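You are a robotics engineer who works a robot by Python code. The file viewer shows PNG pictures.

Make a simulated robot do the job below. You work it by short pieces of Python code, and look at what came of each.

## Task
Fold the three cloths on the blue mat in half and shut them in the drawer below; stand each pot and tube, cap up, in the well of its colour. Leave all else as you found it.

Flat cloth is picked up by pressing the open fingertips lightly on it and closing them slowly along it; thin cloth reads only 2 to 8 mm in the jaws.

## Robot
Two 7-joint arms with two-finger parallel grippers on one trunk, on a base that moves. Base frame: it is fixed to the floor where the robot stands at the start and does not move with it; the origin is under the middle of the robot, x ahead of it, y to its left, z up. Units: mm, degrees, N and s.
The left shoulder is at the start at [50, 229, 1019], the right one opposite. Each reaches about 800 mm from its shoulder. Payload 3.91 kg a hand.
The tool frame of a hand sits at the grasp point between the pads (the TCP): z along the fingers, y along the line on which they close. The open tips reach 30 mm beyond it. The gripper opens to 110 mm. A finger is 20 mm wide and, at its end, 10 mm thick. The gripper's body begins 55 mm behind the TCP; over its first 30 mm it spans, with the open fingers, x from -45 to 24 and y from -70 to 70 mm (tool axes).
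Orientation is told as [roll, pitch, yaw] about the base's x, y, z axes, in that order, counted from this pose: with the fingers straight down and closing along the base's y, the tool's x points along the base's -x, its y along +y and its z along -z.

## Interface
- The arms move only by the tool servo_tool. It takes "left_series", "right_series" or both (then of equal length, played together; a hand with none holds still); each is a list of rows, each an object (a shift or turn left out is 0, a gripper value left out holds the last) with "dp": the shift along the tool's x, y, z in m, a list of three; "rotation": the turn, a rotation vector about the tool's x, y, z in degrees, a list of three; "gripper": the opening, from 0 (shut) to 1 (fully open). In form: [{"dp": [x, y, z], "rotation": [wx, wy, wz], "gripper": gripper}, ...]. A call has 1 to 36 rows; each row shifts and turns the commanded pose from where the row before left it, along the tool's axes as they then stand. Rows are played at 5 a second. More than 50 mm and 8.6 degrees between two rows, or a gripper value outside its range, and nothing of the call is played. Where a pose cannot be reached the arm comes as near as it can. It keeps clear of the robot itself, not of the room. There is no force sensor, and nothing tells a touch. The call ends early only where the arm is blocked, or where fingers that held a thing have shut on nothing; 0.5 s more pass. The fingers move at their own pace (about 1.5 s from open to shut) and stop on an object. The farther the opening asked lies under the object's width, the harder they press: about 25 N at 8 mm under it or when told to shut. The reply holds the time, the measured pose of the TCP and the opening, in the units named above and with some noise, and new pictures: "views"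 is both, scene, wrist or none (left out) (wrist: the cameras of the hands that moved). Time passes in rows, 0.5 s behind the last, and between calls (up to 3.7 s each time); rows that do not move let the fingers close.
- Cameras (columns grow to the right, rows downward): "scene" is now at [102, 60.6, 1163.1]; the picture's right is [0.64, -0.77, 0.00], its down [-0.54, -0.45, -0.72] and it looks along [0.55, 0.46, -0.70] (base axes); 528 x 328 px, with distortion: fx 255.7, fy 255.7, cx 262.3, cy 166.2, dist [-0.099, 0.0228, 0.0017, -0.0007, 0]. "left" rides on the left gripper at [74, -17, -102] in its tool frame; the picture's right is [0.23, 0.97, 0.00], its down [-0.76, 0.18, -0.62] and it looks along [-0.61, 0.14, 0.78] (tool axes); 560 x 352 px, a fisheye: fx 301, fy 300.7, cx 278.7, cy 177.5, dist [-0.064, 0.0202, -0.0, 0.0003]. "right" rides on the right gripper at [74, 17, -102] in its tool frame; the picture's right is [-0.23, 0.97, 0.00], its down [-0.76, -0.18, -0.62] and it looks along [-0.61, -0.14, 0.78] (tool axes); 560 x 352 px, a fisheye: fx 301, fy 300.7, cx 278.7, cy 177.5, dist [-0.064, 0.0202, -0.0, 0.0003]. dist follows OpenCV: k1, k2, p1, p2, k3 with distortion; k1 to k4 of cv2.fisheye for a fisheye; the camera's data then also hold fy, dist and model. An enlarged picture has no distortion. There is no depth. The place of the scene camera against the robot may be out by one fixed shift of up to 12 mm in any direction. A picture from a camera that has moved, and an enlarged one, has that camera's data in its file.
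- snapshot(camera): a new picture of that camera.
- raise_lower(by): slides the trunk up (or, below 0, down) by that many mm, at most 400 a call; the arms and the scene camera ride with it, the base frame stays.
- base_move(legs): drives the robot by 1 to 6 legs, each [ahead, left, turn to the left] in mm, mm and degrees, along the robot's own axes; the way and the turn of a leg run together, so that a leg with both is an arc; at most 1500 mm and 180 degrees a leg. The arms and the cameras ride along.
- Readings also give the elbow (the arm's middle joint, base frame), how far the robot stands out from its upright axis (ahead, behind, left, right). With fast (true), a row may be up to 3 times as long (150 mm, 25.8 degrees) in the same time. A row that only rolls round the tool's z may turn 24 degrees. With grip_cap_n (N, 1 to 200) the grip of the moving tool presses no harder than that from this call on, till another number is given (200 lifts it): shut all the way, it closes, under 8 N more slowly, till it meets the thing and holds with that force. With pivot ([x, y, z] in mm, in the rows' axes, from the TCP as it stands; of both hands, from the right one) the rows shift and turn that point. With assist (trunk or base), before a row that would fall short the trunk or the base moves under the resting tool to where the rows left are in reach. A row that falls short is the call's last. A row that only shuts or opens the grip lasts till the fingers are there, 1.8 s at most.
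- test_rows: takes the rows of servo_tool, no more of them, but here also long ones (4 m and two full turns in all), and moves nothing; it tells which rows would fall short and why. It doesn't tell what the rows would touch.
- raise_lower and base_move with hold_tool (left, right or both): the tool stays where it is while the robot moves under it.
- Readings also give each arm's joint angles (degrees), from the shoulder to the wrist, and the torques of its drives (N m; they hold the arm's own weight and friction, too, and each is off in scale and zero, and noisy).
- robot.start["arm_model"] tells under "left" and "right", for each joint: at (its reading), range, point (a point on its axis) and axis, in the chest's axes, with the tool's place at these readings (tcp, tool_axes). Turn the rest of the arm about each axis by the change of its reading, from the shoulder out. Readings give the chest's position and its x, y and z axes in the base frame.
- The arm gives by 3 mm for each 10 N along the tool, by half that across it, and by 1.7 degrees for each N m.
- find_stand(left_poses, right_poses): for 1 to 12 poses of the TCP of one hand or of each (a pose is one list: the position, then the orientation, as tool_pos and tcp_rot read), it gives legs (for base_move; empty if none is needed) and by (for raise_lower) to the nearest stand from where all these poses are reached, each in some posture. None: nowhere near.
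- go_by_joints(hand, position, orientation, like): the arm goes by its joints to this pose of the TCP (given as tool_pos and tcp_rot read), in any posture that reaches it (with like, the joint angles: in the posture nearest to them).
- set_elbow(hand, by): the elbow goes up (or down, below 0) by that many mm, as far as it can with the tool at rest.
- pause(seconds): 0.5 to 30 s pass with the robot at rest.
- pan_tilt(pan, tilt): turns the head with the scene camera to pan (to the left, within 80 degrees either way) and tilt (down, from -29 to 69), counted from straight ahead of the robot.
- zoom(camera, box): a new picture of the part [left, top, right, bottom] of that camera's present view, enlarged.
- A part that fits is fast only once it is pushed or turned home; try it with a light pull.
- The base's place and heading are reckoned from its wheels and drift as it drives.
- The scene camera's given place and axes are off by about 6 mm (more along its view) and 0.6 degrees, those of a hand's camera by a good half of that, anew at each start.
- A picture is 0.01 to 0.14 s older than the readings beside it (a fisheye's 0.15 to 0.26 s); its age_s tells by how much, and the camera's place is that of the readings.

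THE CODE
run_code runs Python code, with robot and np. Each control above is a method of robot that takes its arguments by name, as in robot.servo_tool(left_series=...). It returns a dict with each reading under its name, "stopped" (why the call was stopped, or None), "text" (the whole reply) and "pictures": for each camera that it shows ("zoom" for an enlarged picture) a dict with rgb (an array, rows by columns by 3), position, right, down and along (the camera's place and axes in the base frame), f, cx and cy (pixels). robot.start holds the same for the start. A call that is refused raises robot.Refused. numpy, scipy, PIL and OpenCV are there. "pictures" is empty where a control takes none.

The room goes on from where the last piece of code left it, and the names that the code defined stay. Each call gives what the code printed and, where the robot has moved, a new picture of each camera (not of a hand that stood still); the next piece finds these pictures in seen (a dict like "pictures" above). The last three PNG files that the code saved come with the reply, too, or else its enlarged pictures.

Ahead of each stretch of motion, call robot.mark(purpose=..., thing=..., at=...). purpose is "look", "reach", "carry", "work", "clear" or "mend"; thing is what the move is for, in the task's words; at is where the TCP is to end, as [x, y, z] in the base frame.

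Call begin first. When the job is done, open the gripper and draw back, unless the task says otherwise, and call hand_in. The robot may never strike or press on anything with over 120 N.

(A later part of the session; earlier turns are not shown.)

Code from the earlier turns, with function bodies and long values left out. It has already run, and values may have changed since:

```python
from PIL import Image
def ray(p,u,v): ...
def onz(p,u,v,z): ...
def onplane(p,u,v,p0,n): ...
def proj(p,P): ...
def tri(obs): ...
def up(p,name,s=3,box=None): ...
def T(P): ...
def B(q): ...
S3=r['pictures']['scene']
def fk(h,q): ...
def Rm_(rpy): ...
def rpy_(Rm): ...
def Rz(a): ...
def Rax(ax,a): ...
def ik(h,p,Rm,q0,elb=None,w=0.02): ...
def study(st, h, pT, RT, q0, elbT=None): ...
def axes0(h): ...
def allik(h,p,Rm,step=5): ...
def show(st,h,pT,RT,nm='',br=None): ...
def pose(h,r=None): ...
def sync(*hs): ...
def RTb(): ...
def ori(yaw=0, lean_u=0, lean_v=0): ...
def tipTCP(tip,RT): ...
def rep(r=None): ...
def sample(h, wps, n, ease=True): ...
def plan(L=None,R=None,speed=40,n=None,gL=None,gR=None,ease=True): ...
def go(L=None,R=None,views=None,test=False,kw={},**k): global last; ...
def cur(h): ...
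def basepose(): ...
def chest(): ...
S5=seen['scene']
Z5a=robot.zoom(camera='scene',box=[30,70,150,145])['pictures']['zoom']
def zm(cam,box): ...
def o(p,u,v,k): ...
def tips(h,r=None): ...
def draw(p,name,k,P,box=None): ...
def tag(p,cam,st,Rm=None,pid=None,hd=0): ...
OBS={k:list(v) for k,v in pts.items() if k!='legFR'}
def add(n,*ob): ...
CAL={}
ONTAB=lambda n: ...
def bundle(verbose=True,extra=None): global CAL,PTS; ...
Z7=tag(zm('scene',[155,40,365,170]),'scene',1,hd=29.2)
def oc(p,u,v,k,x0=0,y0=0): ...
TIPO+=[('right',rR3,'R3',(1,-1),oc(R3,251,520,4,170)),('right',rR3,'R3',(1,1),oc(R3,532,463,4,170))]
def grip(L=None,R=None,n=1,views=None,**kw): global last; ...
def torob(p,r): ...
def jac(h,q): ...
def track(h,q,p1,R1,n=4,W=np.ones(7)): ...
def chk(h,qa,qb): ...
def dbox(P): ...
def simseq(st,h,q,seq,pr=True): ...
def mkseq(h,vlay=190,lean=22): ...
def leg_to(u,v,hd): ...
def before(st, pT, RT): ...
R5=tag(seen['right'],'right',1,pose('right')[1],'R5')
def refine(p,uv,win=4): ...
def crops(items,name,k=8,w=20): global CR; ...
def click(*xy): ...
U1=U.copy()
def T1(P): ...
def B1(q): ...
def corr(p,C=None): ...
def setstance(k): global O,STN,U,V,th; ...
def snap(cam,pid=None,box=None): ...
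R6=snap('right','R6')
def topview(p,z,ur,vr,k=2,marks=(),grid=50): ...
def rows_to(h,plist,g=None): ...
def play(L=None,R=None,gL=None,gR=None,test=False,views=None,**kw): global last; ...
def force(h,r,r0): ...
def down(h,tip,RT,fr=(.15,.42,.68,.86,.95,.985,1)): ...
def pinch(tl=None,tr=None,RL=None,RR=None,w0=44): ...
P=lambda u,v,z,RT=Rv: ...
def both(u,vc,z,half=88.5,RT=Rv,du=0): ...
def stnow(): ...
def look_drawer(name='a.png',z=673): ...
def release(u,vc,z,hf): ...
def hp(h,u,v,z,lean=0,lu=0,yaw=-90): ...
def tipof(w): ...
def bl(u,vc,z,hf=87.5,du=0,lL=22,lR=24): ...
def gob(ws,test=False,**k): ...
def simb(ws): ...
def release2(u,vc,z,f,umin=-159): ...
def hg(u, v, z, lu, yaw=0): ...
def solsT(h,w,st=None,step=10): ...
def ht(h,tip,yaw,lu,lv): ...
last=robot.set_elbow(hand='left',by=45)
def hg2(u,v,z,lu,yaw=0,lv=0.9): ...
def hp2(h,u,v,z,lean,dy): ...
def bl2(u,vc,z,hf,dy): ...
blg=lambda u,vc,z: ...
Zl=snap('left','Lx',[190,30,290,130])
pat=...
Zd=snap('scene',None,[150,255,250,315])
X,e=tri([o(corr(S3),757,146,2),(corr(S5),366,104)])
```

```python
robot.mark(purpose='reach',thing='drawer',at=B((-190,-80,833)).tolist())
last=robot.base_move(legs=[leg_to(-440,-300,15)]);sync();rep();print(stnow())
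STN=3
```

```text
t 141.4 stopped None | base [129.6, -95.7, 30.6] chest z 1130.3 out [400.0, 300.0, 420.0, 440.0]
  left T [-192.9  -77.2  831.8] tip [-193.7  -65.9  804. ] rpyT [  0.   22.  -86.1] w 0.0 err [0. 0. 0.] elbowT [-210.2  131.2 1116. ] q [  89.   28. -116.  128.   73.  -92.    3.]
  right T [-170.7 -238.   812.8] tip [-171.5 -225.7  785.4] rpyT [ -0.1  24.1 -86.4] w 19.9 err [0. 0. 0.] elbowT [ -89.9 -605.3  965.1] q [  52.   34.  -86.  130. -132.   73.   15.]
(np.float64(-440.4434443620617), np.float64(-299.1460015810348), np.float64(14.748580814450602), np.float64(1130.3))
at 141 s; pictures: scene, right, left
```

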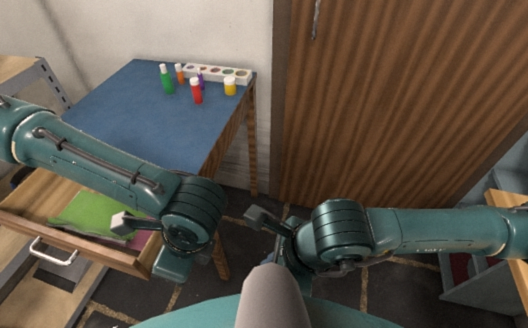

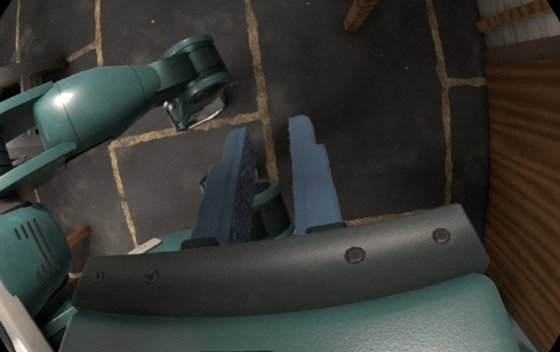

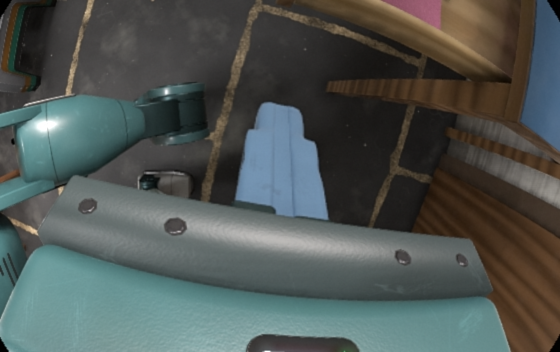

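```python
Z11=snap('scene',None,[0,170,170,290]);Z12=snap('scene',None,[120,45,270,125])
draw(corr(Z11),'a.png',3,[PTS['hRbend']-226*U1,PTS['hLbend']-226*U1,PTS['dPanelTopR']]);draw(corr(Z12),'b.png',3,[PTS['tabBL'],PTS['rackTLB'],B1([550,0,778.5])])
```

```text
at 141 s; pictures: a.png, b.png
```

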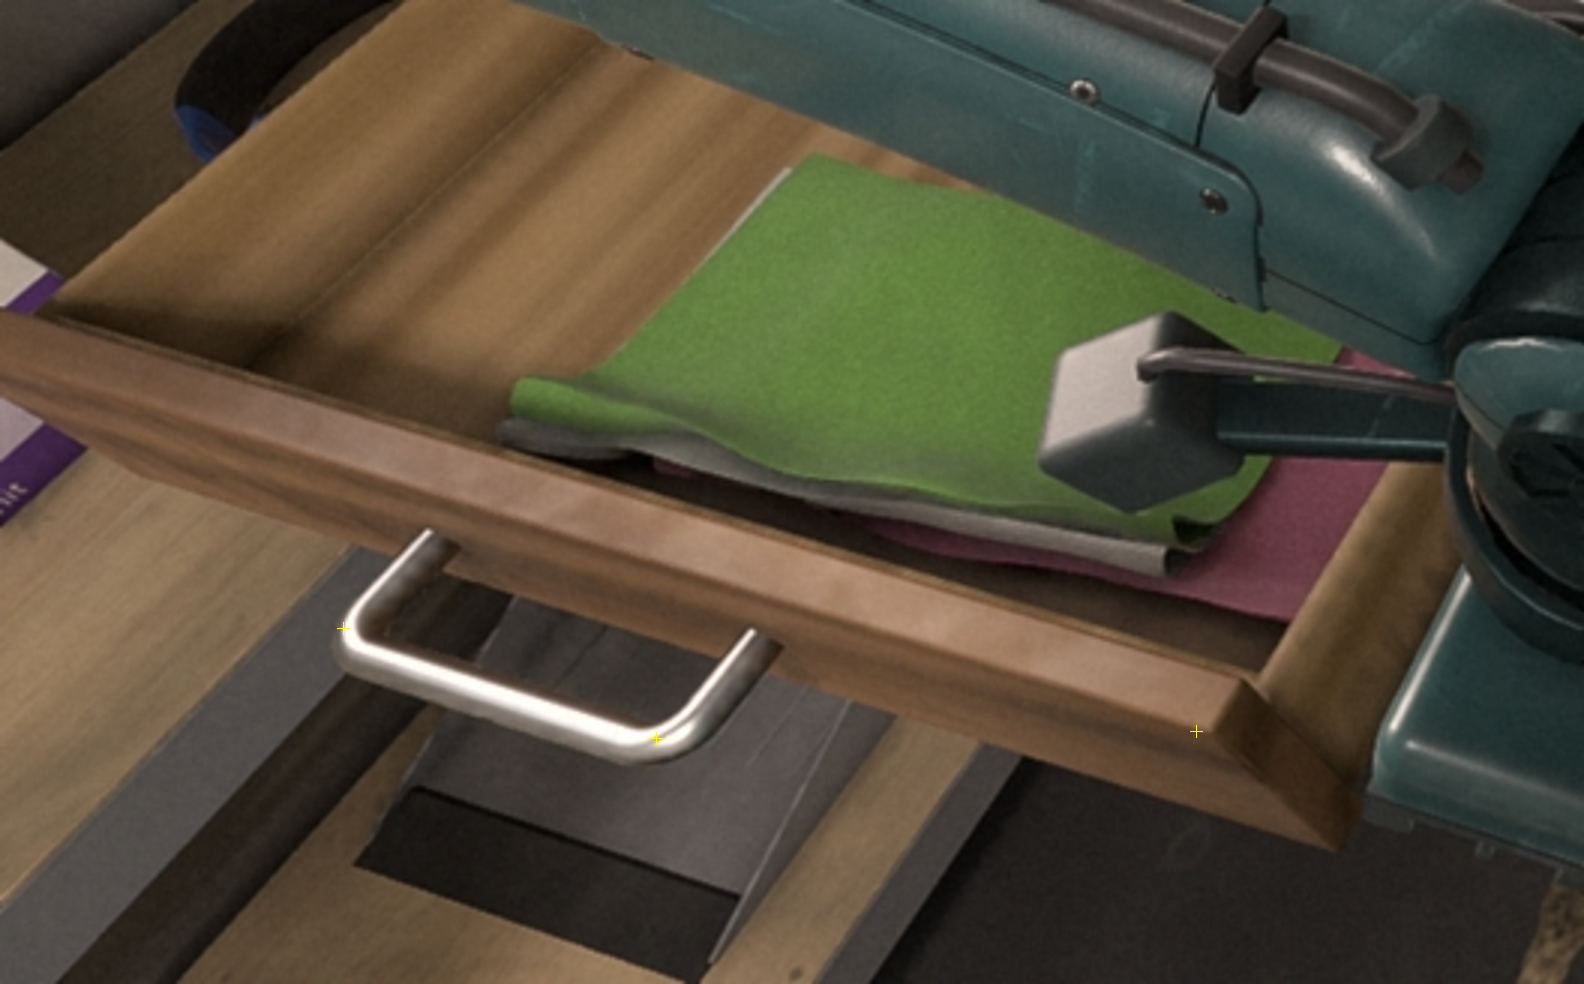

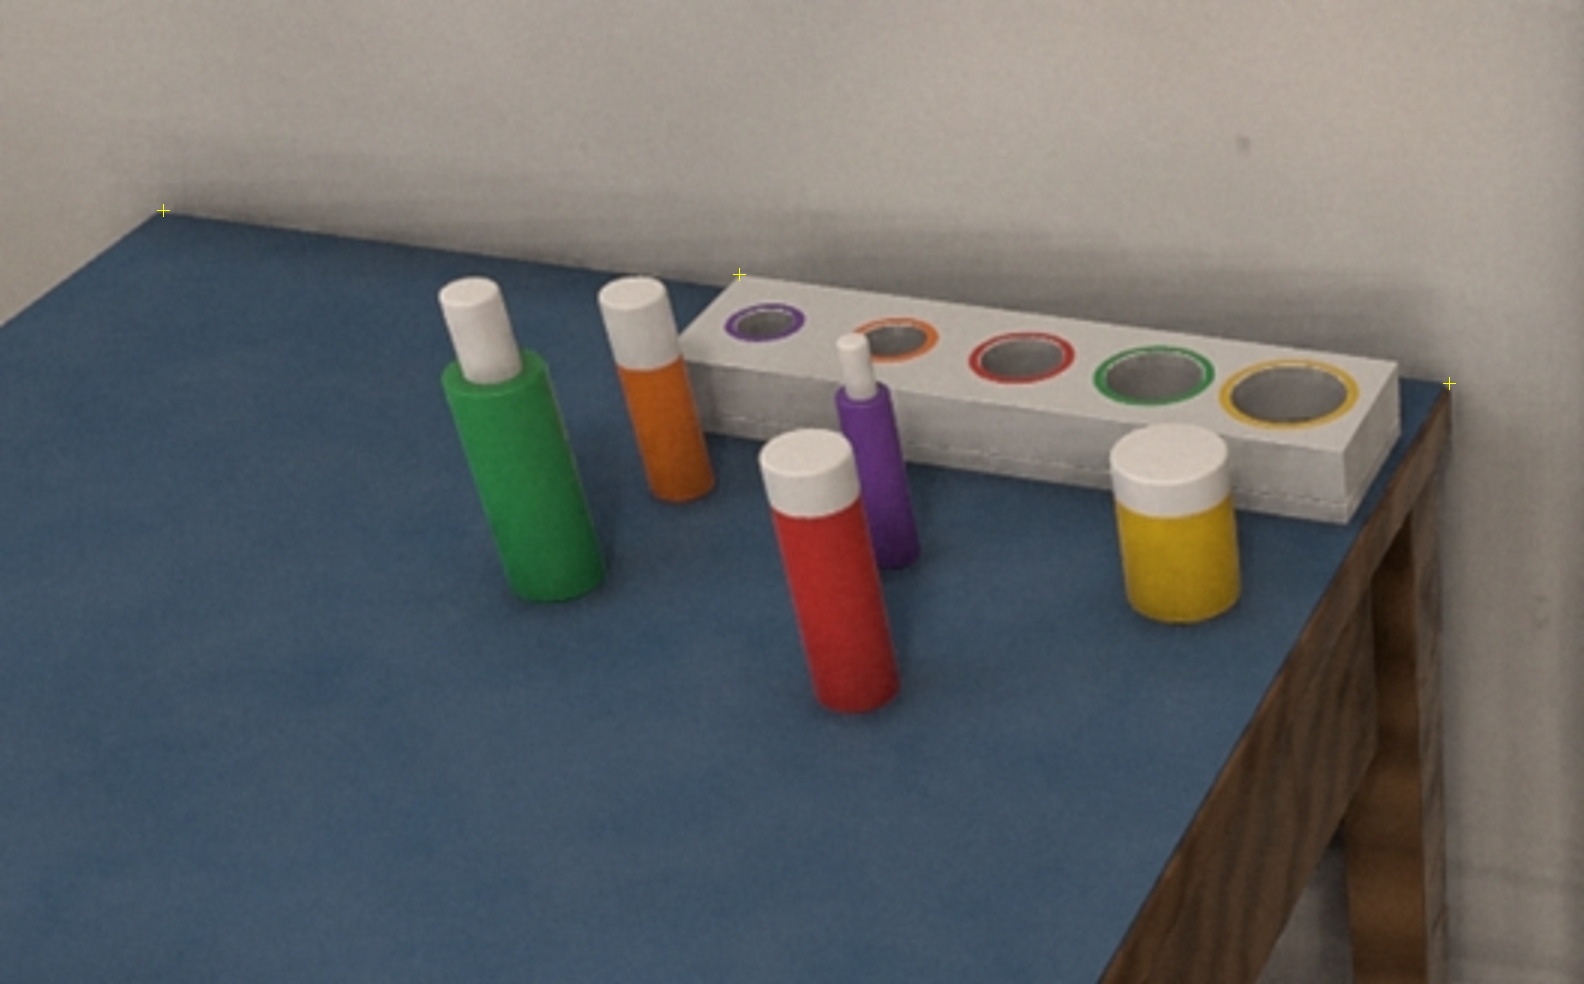

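```python
for n,uv in dict(cG=(970,163),cO=(1019,165),cP=(1211,198),cR=(1247,269),cY=(1431,271),wO=(1142,200),wG=(1343,222),wY=(1445,234),rackTRB=(1506,211),rackTRF=(1505,272)).items(): add(n,o(Z7,*uv,3))
for n,uv in dict(cG=(470,293),cO=(633,293),cP=(852,343),cR=(806,452),cY=(1169,451),wP=(765,322),wO=(893,340),wG=(1154,376),wY=(1289,394),rackTLB=(741,275),rackTRB=(1397,362),rackTRF=(1344,451),tabBL=(161,212),tabBR=(1449,385)).items(): add(n,o(Z12,*uv,3))
for n,uv in dict(cG=(153,227),cO=(295,202),cP=(531,183),cR=(545,266),wP=(415,205),wO=(542,190)).items(): add(n,o(Z5a,*uv,2))
add('dPanelTopR',o(Z11,1209,731,3))
zt=bundle(False);setstance(3);sync();print(CAL['s3'],stnow())
for n in PTS:
    if n[0] in'cw' or n[:4] in('rack','tabB'): print(n,T1(PTS[n]))
q=corr(Z11);hb=[T1(onz(*o(q,*uv,3),704)) for uv in[(400,672),(610,742)]];print('bar',hb)
```

```text
rms 0.57 max 3.6 zt 778.6 +- 1.7
[-1.   1.9 -0.2] (np.float64(-440.2323559799616), np.float64(-296.1241346697736), np.float64(14.72813643208739), np.float64(1130.3))
rackTLB [503.5 261.9 808.8]
tabBL [548.1 555.3 778.6]
cG [340.6 255.  878.4]
cO [405.8 242.4 849.5]
cP [382.5 150.1 855.8]
cR [306.1 127.7 862.2]
cY [387.5  46.3 830.5]
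wO [474.4 187.3 807.2]
wG [473.1  86.3 807.9]
wY [474.1  36.4 807.4]
rackTRB [507.    7.  806.9]
rackTRF [445.1   6.9 805.6]
wP [470.7 235.5 809.5]
tabBR [547.5   0.1 778.6]
bar [array([-252.7,  309.4,  704. ]), array([-252.8,  233.4,  704. ])]
at 141 s; pictures: none, as the robot has not moved
```

```python
ap=[ht('left',(-200,90,825),-88,-6,-14),ht('left',(-262,225,800),-90,-16,-5),ht('left',(-292,272,740),-90,-20,0),ht('left',(-283,275,687),-90,-20,0)]
push=[ht('left',(-24,275,687),-90,-20,0)]
simseq(stnow(),'left',last['left_joint angles'],[(str(i),*w) for i,w in enumerate(ap+push)])
t=go(L=ap+push,test=True)
if 'every row' in t['text']:
    robot.mark(purpose='reach',thing='drawer handle',at=B(ap[-1][0]).tolist())
    r=go(L=ap,speed=40)
```

```text
0        [ 102.   72. -124.  137.   62.  -79.  -34.] elb [-415.  247. 1142.] clr (307, 'ybin') lim 7 D 263 err 0
  1        [ 102.  111. -123.  125.   67.  -59.  -85.] elb [-612.  202. 1100.] clr (246, 'shelf') lim 7 D 318 err 0
  2        [ 102.  113. -132.  109.   80.  -43. -107.] elb [-621.  195. 1095.] clr (187, 'shelf') lim 15 D 387 err 0
  3        [ 105.  102. -147.  101.   82.  -29. -104.] elb [-576.  221. 1100.] clr (184, 'shelf') lim 0 D 418 err 0
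  4        [  85.   52. -133.   64.  119.  -27. -106.] elb [-317.  217. 1099.] clr (184, 'shelf') lim -6 D 538 err 0
every row is in reach
t 145.0 stopped None | base [129.6, -95.7, 30.6] chest z 1130.0 out [330.0, 300.0, 620.0, 440.0]
  left T [-293.   275.5  722. ] tip [-282.8  275.6  693.8] rpyT [ 19.9   0.2 -90. ] w 0.0 err [0.2 0.5 0.7] elbowT [-557.   230.  1121.1] q [  81.   98. -129.  101.   85.  -24. -102.]
  right T [-170.6 -234.9  812.9] tip [-171.4 -222.7  785.5] rpyT [ -0.1  24.1 -86.4] w 19.9 err [-0.2  0.2  0.1] elbowT [ -89.8 -602.4  965.1] q [  52.   34.  -86.  130. -132.   73.   15.]
at 145 s; pictures: scene, left
```

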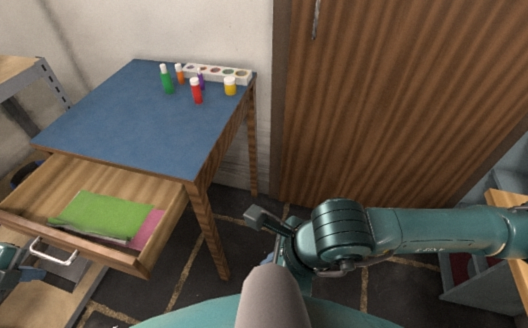

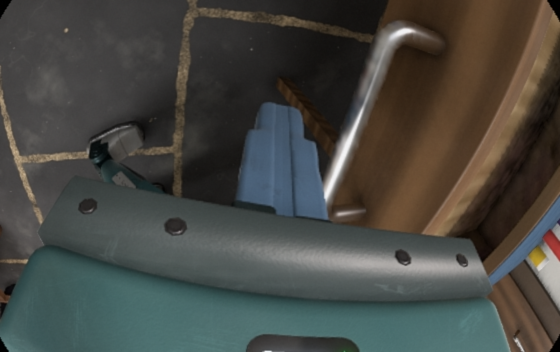

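```python
Z13=snap('scene',None,[20,165,190,270]);up(Z13,'a.png',3);topview(Z13,682,(-220,0),(30,420),3).save('b.png')
t=go(L=push,test=True,speed=16)
t=go(L=push+[ht('left',(-65,272,700),-90,-18,0),ht('left',(-90,230,800),-75,-8,0),ht('left',(-83,70,905),-45,0,0)],test=True)
```

```text
every row is in reach
every row is in reach
at 145 s; pictures: scene, a.png, b.png
```

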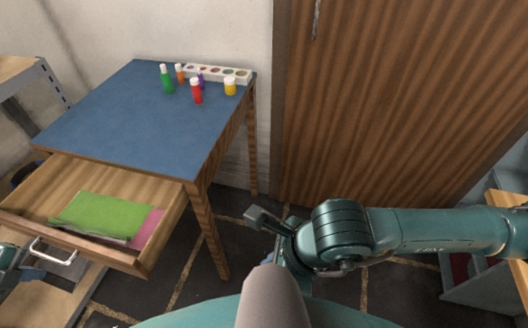

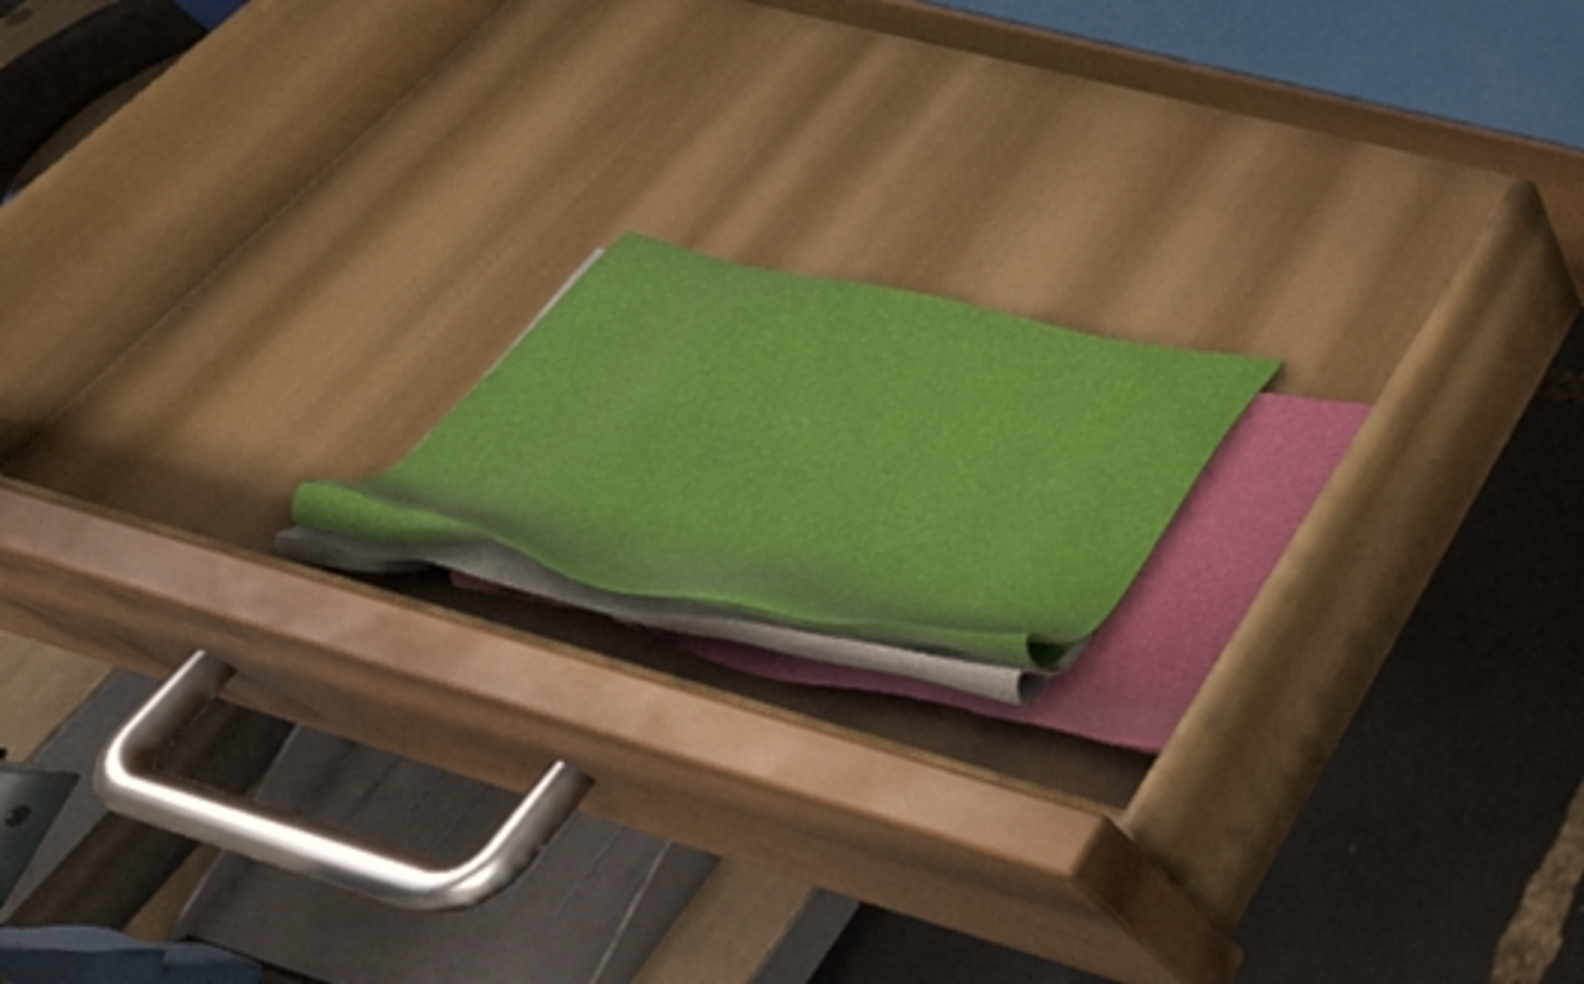

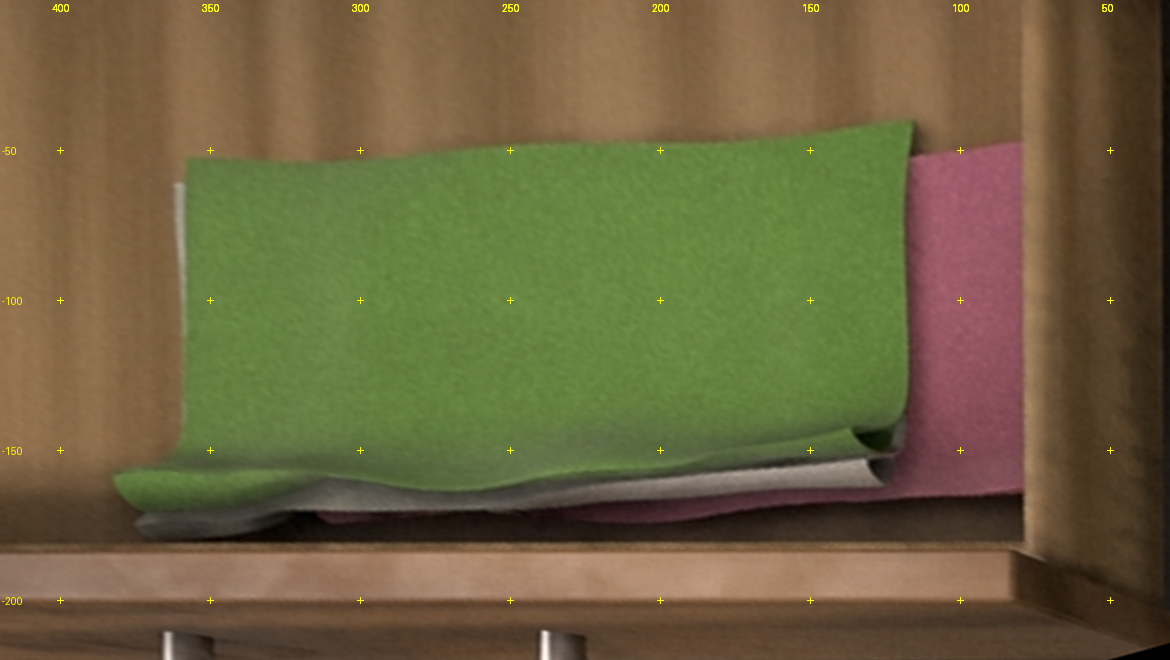

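```python
robot.mark(purpose='work',thing='drawer',at=B(push[0][0]).tolist())
r0=last
us=list(np.linspace(-275,-50,14))+[-38,-30,-25,-23]
play(L=[ht('left',(u,275,687),-90,-20,0) for u in us]);print(force('left',last,r0))
up(snap('scene',None,[20,130,230,260]),'a.png',2)
```

```text
t 148.9 stopped None | base [129.4, -95.8, 30.6] chest z 1130.8 out [570.0, 300.0, 560.0, 440.0]
  left T [-42.5 274.6 722.5] tip [-33.  274.4 694.1] rpyT [ 18.6  -0.4 -90. ] w 0.0 err [-9.3 -0.4  1.2] elbowT [-343.7  223.8 1073.1] q [  74.   57. -112.   64.  102.  -36. -101.]
  right T [-172.1 -235.3  813.2] tip [-172.9 -223.1  785.8] rpyT [  0.   24.1 -86.3] w 19.9 err [-1.6 -0.3  0.4] elbowT [ -89.8 -602.3  966.1] q [  52.   34.  -86.  130. -132.   73.   15.]
[-23.8  -7.3  -6.2]
at 149 s; pictures: scene, left, a.png
```

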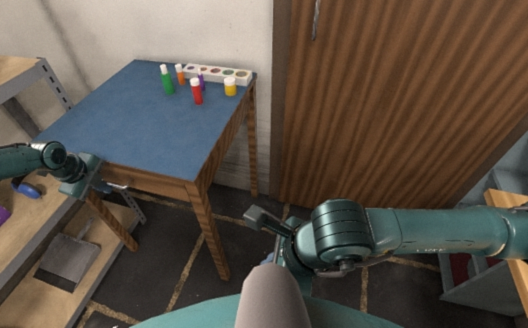

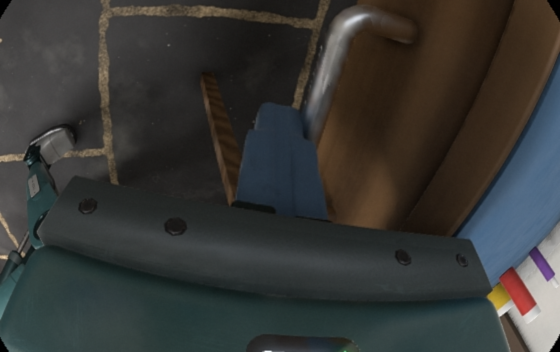

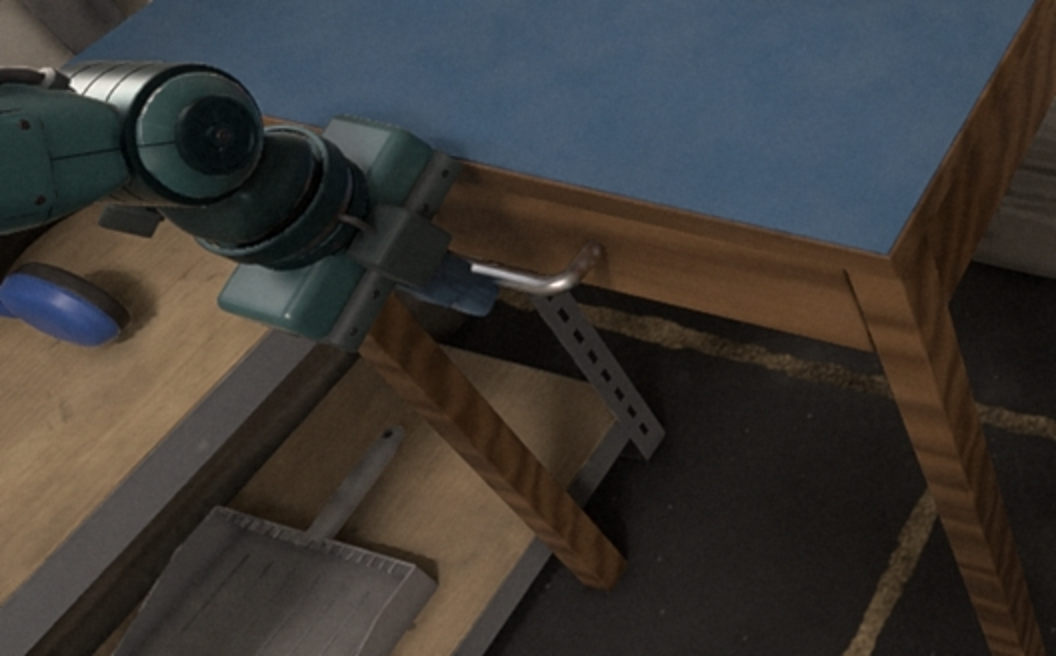

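```python
ST4=(30,-322,15);RY=ori(-45)
wpre=before(ST4,(387.5,46,938),RY);print(wpre[0])
ret=[ht('left',(-62,273,700),-90,-18,0),ht('left',(-88,225,805),-75,-8,0),wpre]
robot.mark(purpose='clear',thing='drawer',at=B(wpre[0]).tolist())
r=go(L=ret,gL=[None,None,None,None,62],speed=38)
Z14=snap('scene',None,[60,150,230,250]);draw(corr(Z14),'a.png',3,[PTS['hRbend'],PTS['hLbend'],PTS['panelBR'],PTS['tabFR'],PTS['hRroot']])
```

```text
[-84.   73.4 938. ]
t 151.5 stopped None | base [129.5, -95.7, 30.6] chest z 1130.4 out [500.0, 300.0, 550.0, 440.0]
  left T [-82.7  73.9 939.5] tip [-82.6  74.  909.5] rpyT [  0.1   0.  -45.4] w 62.3 err [1.3 0.6 1.5] elbowT [-338.3  224.3 1176. ] q [ 106.   57. -111.  108.   96.  -81.  -11.]
  right T [-170.9 -234.7  813.1] tip [-171.7 -222.5  785.7] rpyT [ -0.1  24.1 -86.4] w 19.9 err [-0.4  0.3  0.3] elbowT [ -89.8 -602.3  965. ] q [  52.   34.  -86.  130. -132.   73.   15.]
at 151 s; pictures: scene, left, a.png
```

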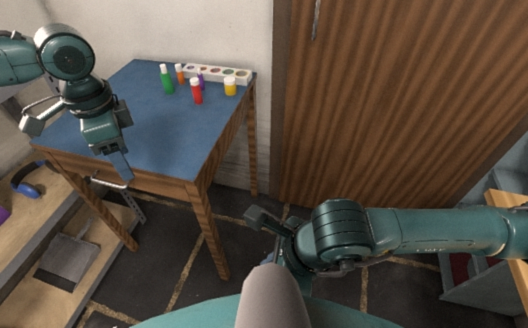

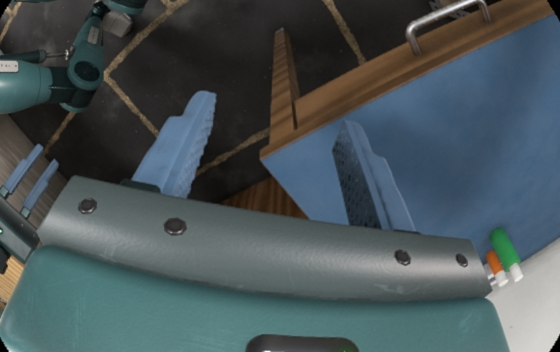

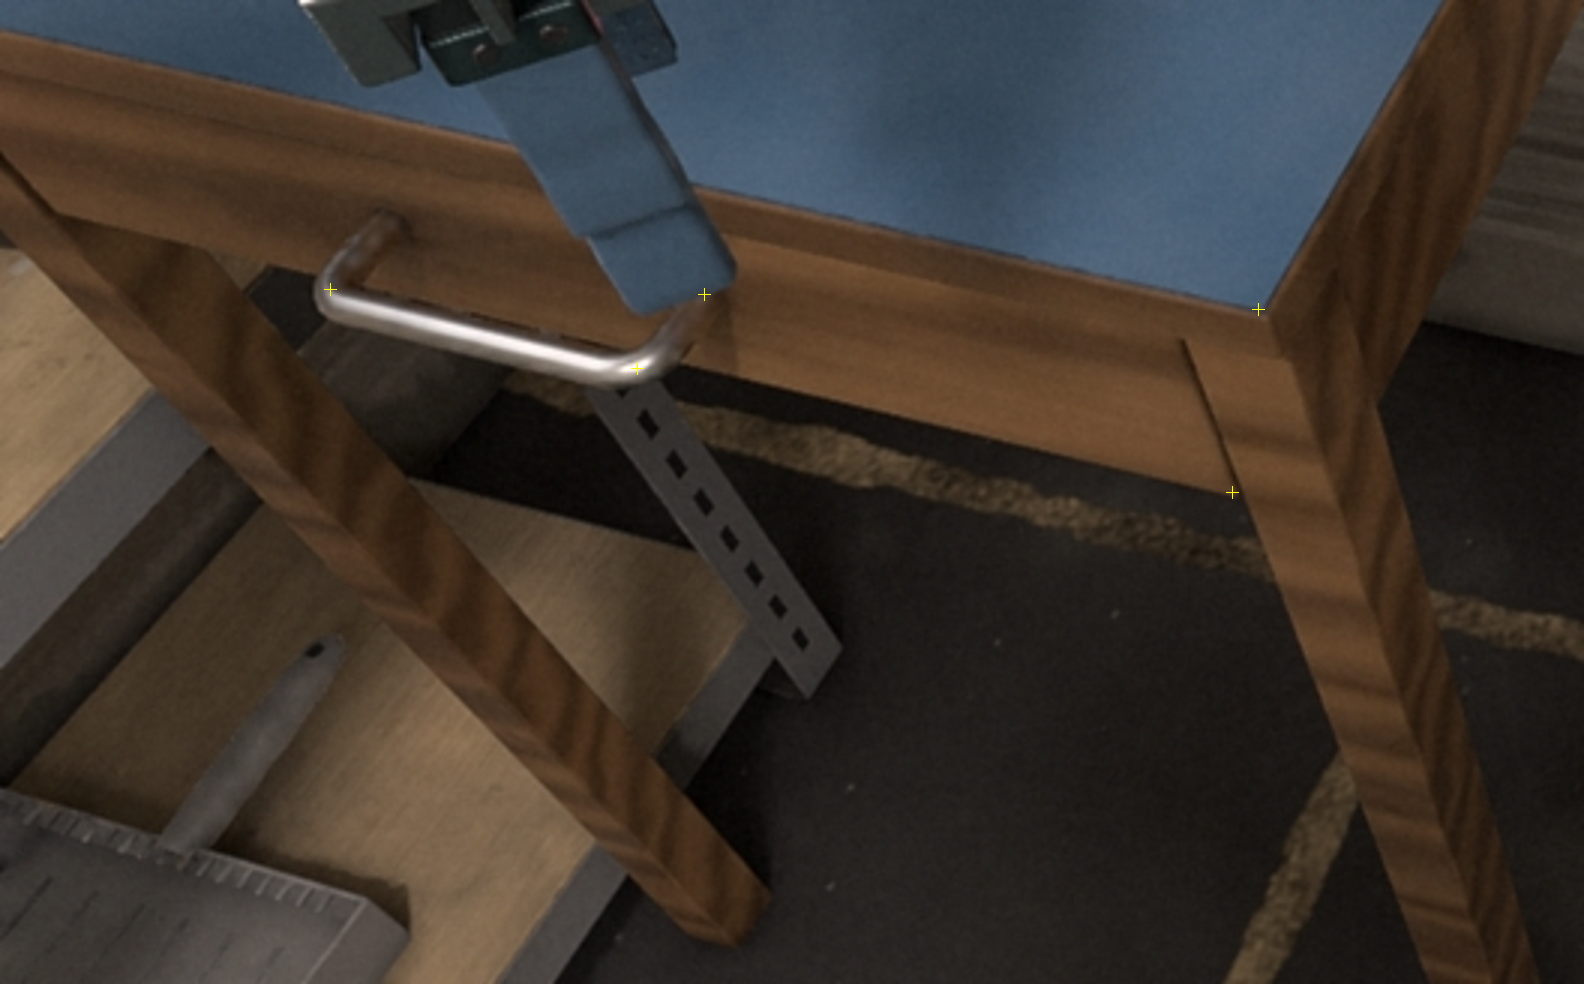

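```python
robot.mark(purpose='reach',thing='yellow pot',at=B((387.5,46,938)).tolist())
last=robot.base_move(legs=[leg_to(*ST4)]);STN=4
last=robot.pan_tilt(pan=38,tilt=44);sync();rep();print(stnow())
```

```text
t 155.8 stopped None | base [601.3, 4.8, 31.0] chest z 1130.5 out [500.0, 300.0, 550.0, 440.0]
  left T [392.   50.5 939.3] tip [392.   50.5 909.3] rpyT [  0.   -0.1 -44.4] w 62.3 err [0. 0. 0.] elbowT [ 133.6  199.1 1174.9] q [ 106.   57. -110.  108.   96.  -81.  -11.]
  right T [ 307.4 -259.2  812.8] tip [ 306.5 -246.9  785.4] rpyT [ -0.1  24.1 -85.8] w 19.9 err [0. 0. 0.] elbowT [ 392.9 -625.7  964.8] q [  52.   34.  -86.  130. -132.   73.   15.]
(np.float64(38.146801941283435), np.float64(-323.20699394571665), np.float64(15.355034238025763), np.float64(1130.5))
at 156 s; pictures: scene, right, left
```

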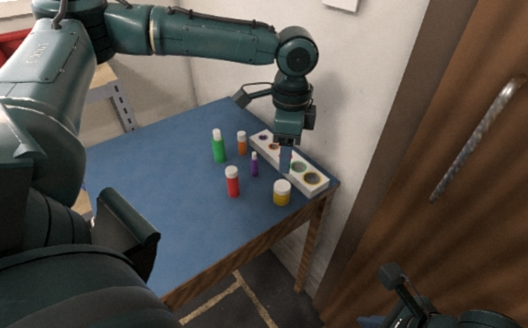

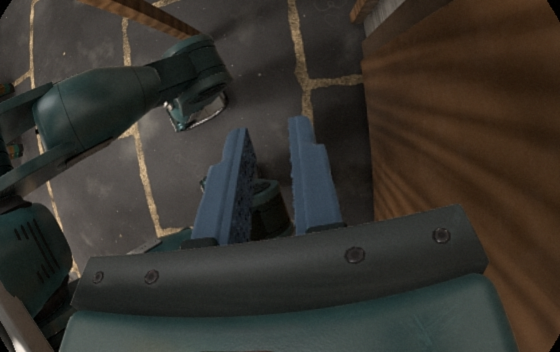

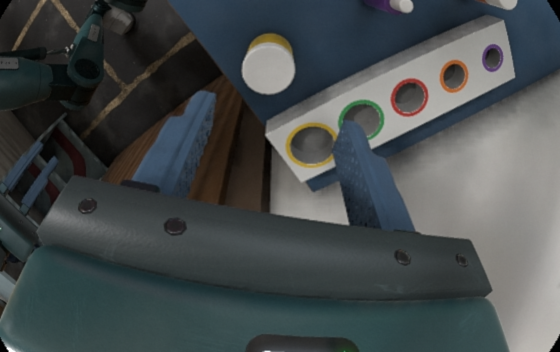

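```python
r8=last
S15=snap('scene');Z15=snap('scene',None,[195,115,350,215]);L8=snap('left','L8');ZL8=snap('left','L8',[230,0,540,200])
up(Z15,'a.png',3);up(ZL8,'b.png',3);up(S15,'c.png',3,(180,0,480,320))
```

```text
at 156 s; pictures: a.png, b.png, c.png
```

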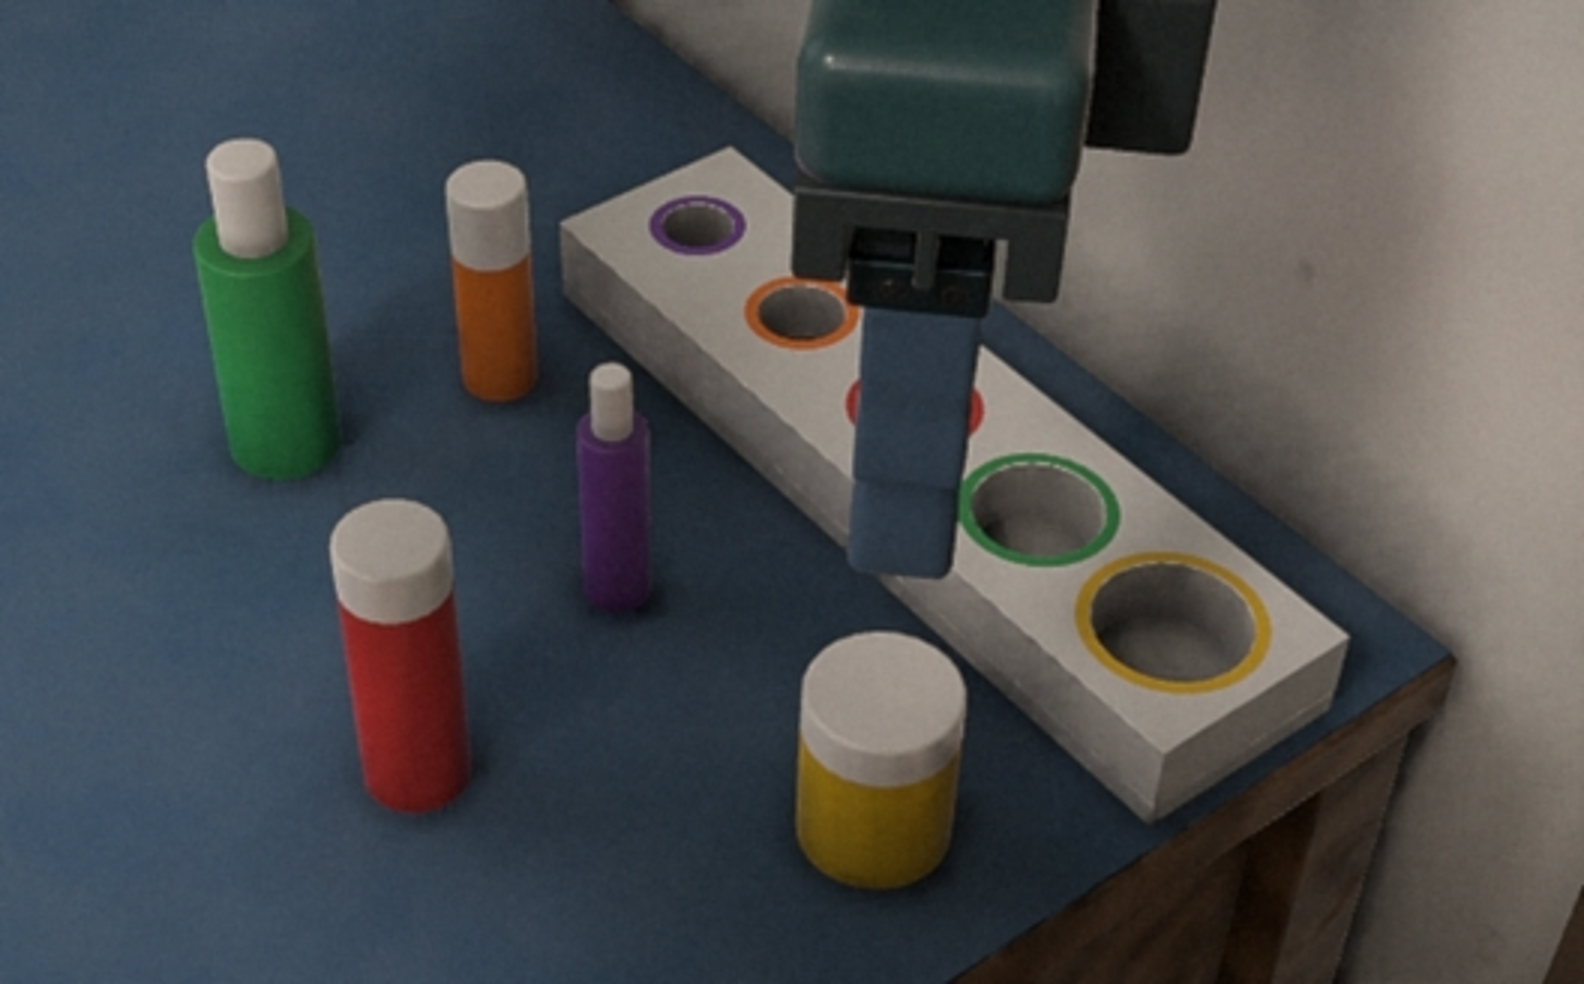

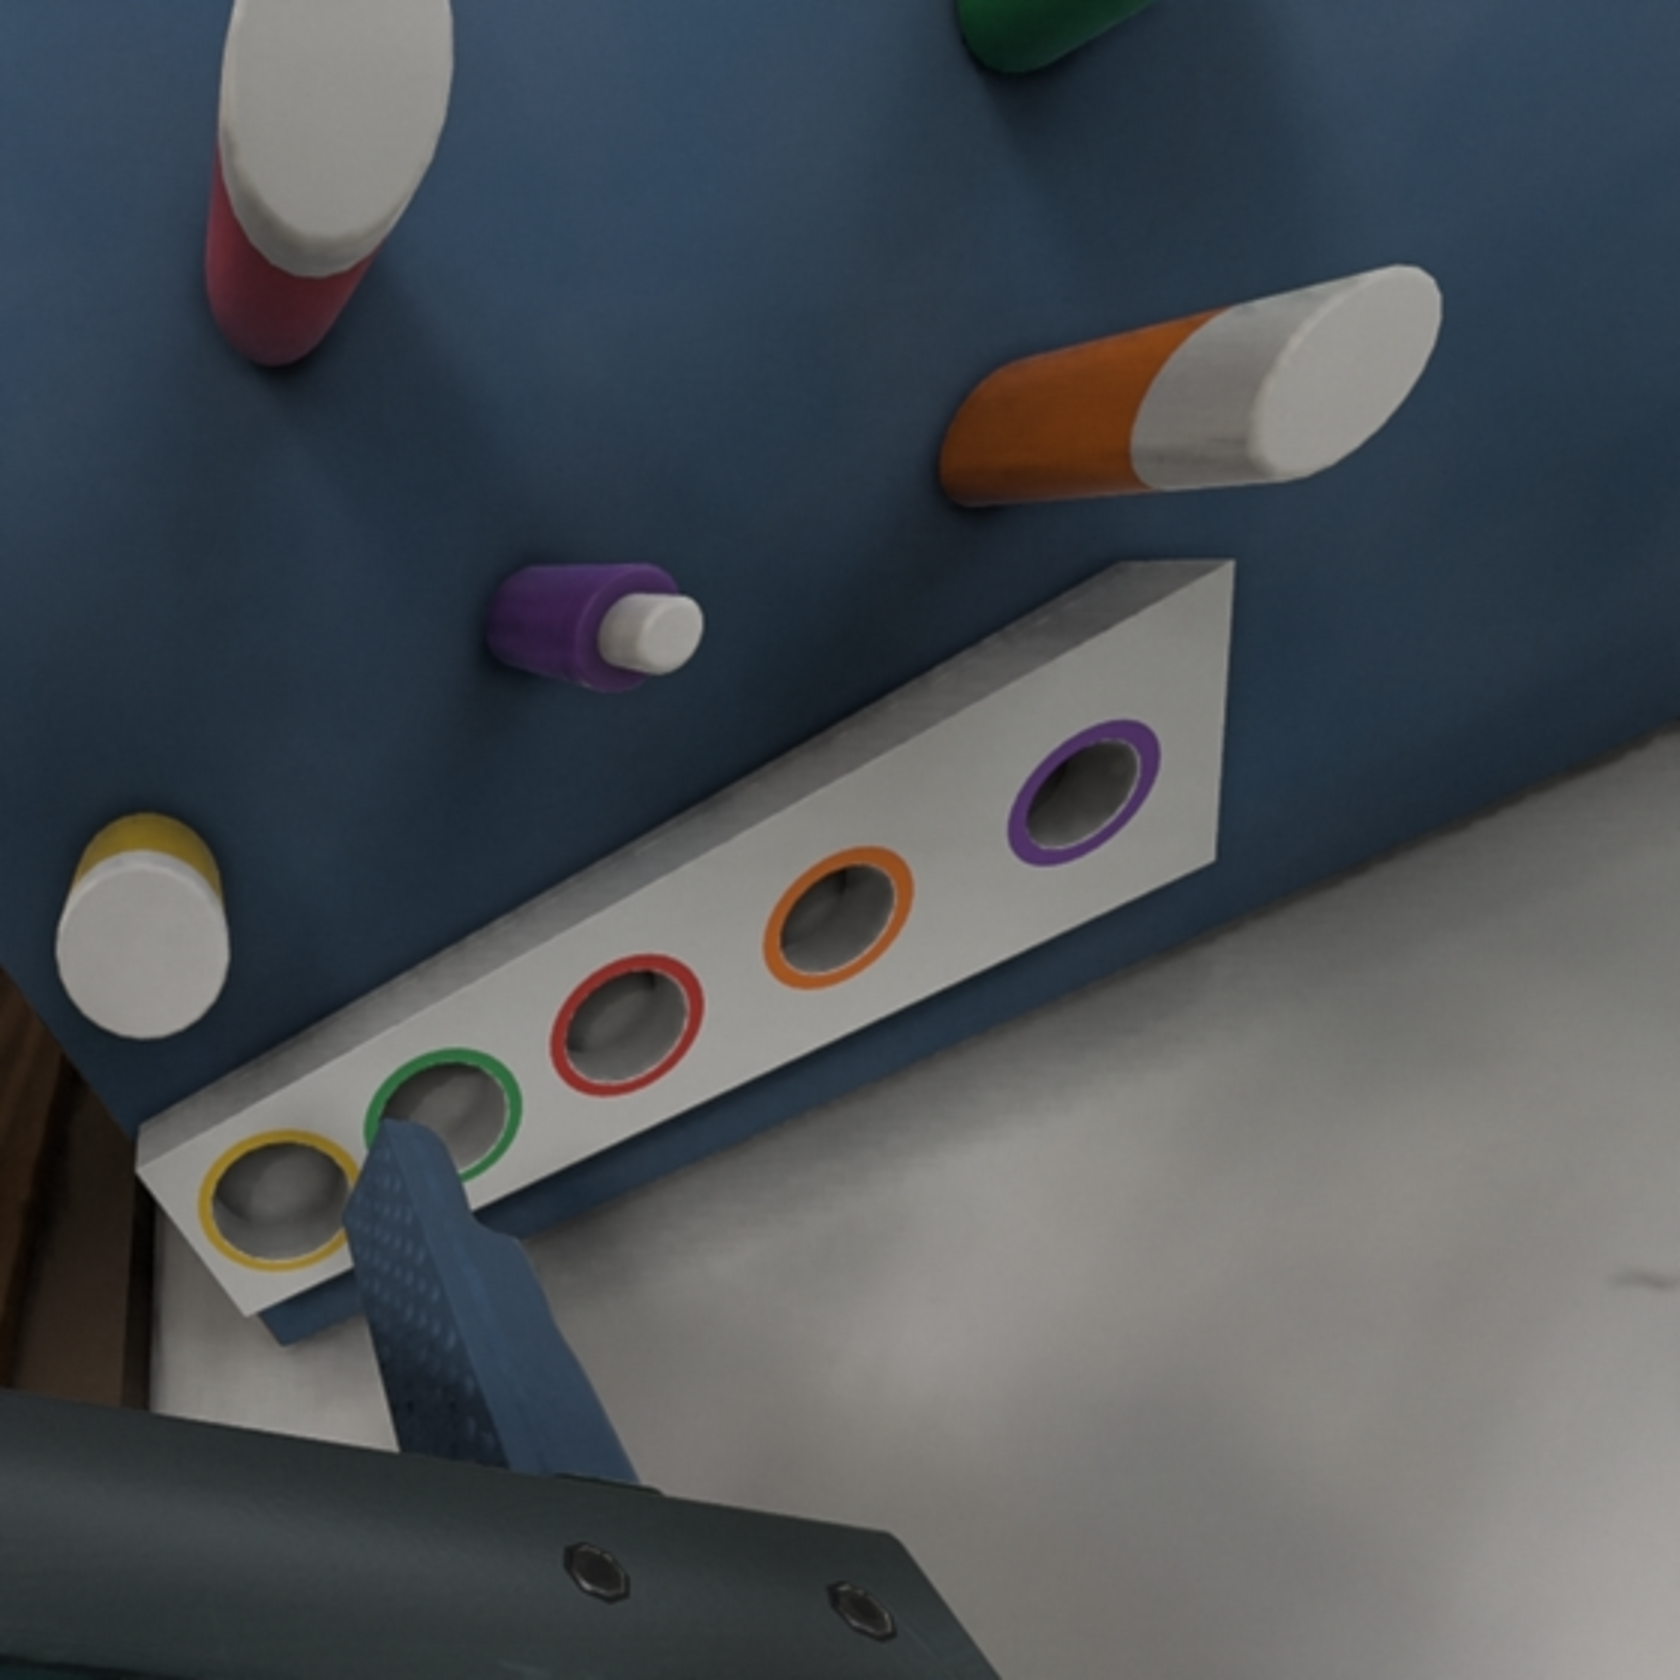

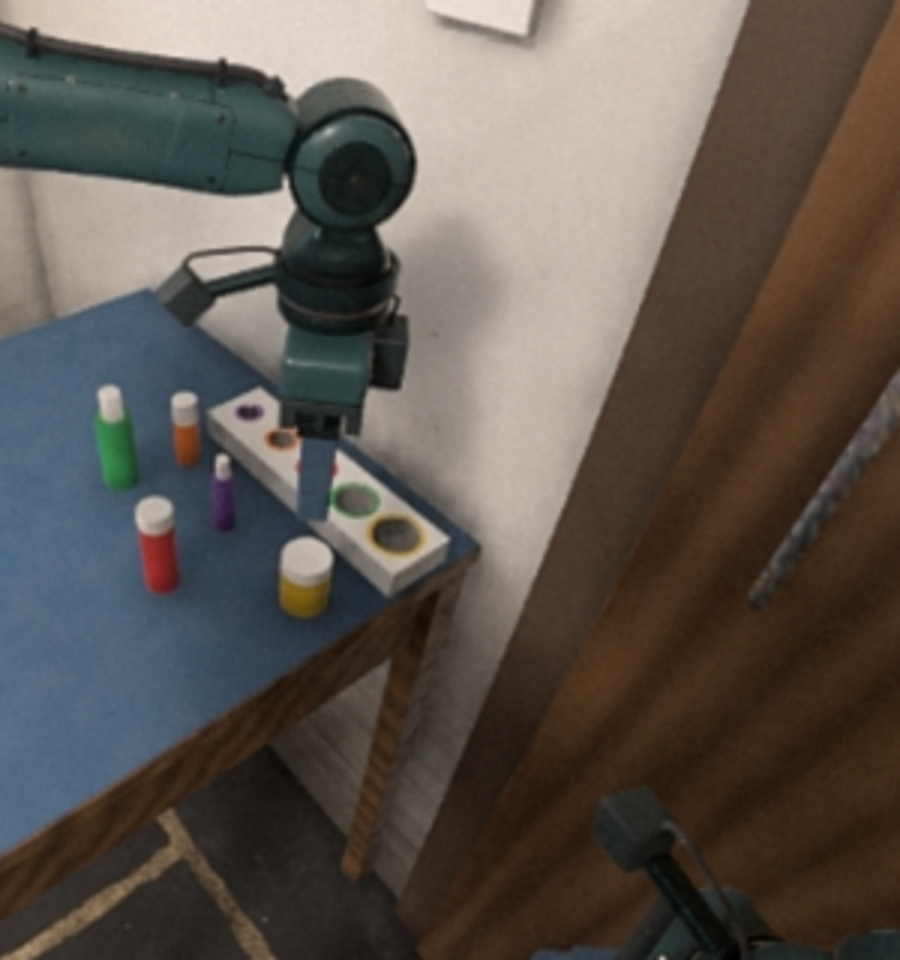

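```python
for n,uv in dict(rackTLB=(732,147),rackTLF=(561,223),rackTRF=(1165,755),rackTRB=(1350,637),tabBR=(1453,658),cG=(242,160),cO=(486,185),cP=(611,376),cR=(391,541),cY=(883,692),wP=(698,225),wO=(802,313),wG=(1040,509),wY=(1173,621)).items(): add(n,o(Z15,*uv,3))
for n,uv in dict(rackTLB=(1215,859),rackTLF=(1235,560),rackTRF=(137,1168),rackTRB=(248,1317),tabBR=(283,1347),cP=(670,632),cY=(143,951),cO=(1345,374),wP=(1084,794),wO=(839,919),wR=(627,1027),wG=(443,1117),wY=(281,1200)).items(): add(n,o(ZL8,*uv,3))
add('wR',o(Z12,1022,358,3),o(Z15,915,407,3));add('tabBL',oc(S15,150,290,3,180))
TIPO+=[('left',r8,'L8',(1,1),o(ZL8,385,1118,3)),('left',r8,'L8',(-1,1),o(ZL8,341,1220,3))]
zt=bundle(False);setstance(4);sync();print({k:np.round(v,1).tolist() for k,v in CAL.items()});print(stnow())
for n in PTS:
    if n[0] in'cw' or n[:4] in('rack','tabB'): print(n,T1(PTS[n]),[round(float(np.linalg.norm(proj(corr(p),PTS[n])-[u,v])),1) for p,u,v in OBS[n]])
zr=np.mean([PTS[n][2] for n in PTS if n[0]=='w']);print(zr)
im=Image.new('RGB',(1450,1000));im.paste(topview(ZL8,zr,(425,525),(-10,280),5,grid=10),(0,0));im.paste(topview(Z15,zr,(425,525),(-10,280),5,grid=10),(0,500));im.save('a.png')
q=corr(S15)
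print('wall foot',T1(onz(*oc(q,395,895,3,180),0)),T1(onz(*oc(q,275,750,3,180),0)),'plate',T1(onplane(*oc(q,528,37,3,180),B1([552,0,0]),U1)),T1(onplane(*oc(q,427,10,3,180),B1([552,0,0]),U1)))
```

```text
rms 0.58 max 3.3 zt 779.2 +- 1.7
{'rscene': [-0.2, -0.6, -0.4], 'tscene': [-1.6, 2.8, 6.7], 'shift': [0.3, -0.5, -7.4], 'rleft': [0.1, 0.5, 0.2], 'tleft': [-7.0, 3.8, -0.1], 'rright': [-0.4, -0.1, -0.5], 'tright': [3.5, 2.2, -0.9], 'fing': [-0.2, 0.2, 0.1], 'aR2': [-0.6, 1.1, 1.5], 's0': [0.8, 3.2, 0.1], 'aR0': [0.1, 0.8, 2.4], 'aR6': [-0.4, 1.9, 3.4], 's2': [-0.7, -1.1, -0.2], 'aL3': [-0.4, 0.9, -6.6], 'aR3': [1.9, -0.6, 1.3], 'aL5': [-0.5, -1.0, -2.9], 'aL6': [-0.1, -0.5, -2.1], 'aR5': [0.5, -0.0, 2.2], 's3': [-1.1, 2.3, -0.1], 's4': [-0.2, 3.8, -0.3], 'aL8': [-0.1, -2.7, -2.8], 'aL0': [0.2, -0.3, 0.0]}
(np.float64(38.65074761812508), np.float64(-321.7181362158913), np.float64(15.210298509611698), np.float64(1130.5))
rackTLB [502.8 262.3 808.9] [0.2, 0.7, 0.3, 0.8, 0.2]
tabBL [545.3 554.2 779.3] [0.1, 0.4, 0.2, 0.6]
cG [339.1 254.9 879.2] [0.4, 0.3, 0.5, 0.3]
cO [403.3 241.9 850.6] [0.5, 0.3, 0.6, 0.3, 0.2]
cP [381.4 149.9 856.5] [0.4, 0.5, 0.4, 0.8, 0.8]
cR [305.1 127.8 862.9] [0.6, 0.5, 0.2, 0.3]
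cY [385.1  46.4 831.8] [0.4, 0.1, 0.4, 0.2]
wO [472.4 187.4 808. ] [0.1, 0.1, 0.1, 0.2, 0.2]
wG [472.4  87.1 808.1] [0.4, 0.1, 0.6, 0.8]
wY [472.3  37.  808.2] [0.1, 0.2, 0.3, 0.4]
rackTRB [505.1   7.6 807.6] [0.2, 0.1, 0.6, 0.7]
rackTRF [441.1   7.1 807.5] [0.5, 0.4, 0.4, 0.2]
wP [471.7 237.1 808.7] [0.2, 0.2, 0.3, 0.2]
tabBR [545.5   1.6 779.2] [0.8, 0.9, 0.9]
rackTLF [440.3 262.9 807.8] [0.2, 0.1]
wR [472.5 137.2 808. ] [0.2, 0.1, 0.1]
808.1769712215224
wall foot [550.3 -39.8   0. ] [551.3 271.2   0. ] plate [ 552.    69.2 1157.6] [ 552.   151.  1158.3]
at 156 s; pictures: a.png
```

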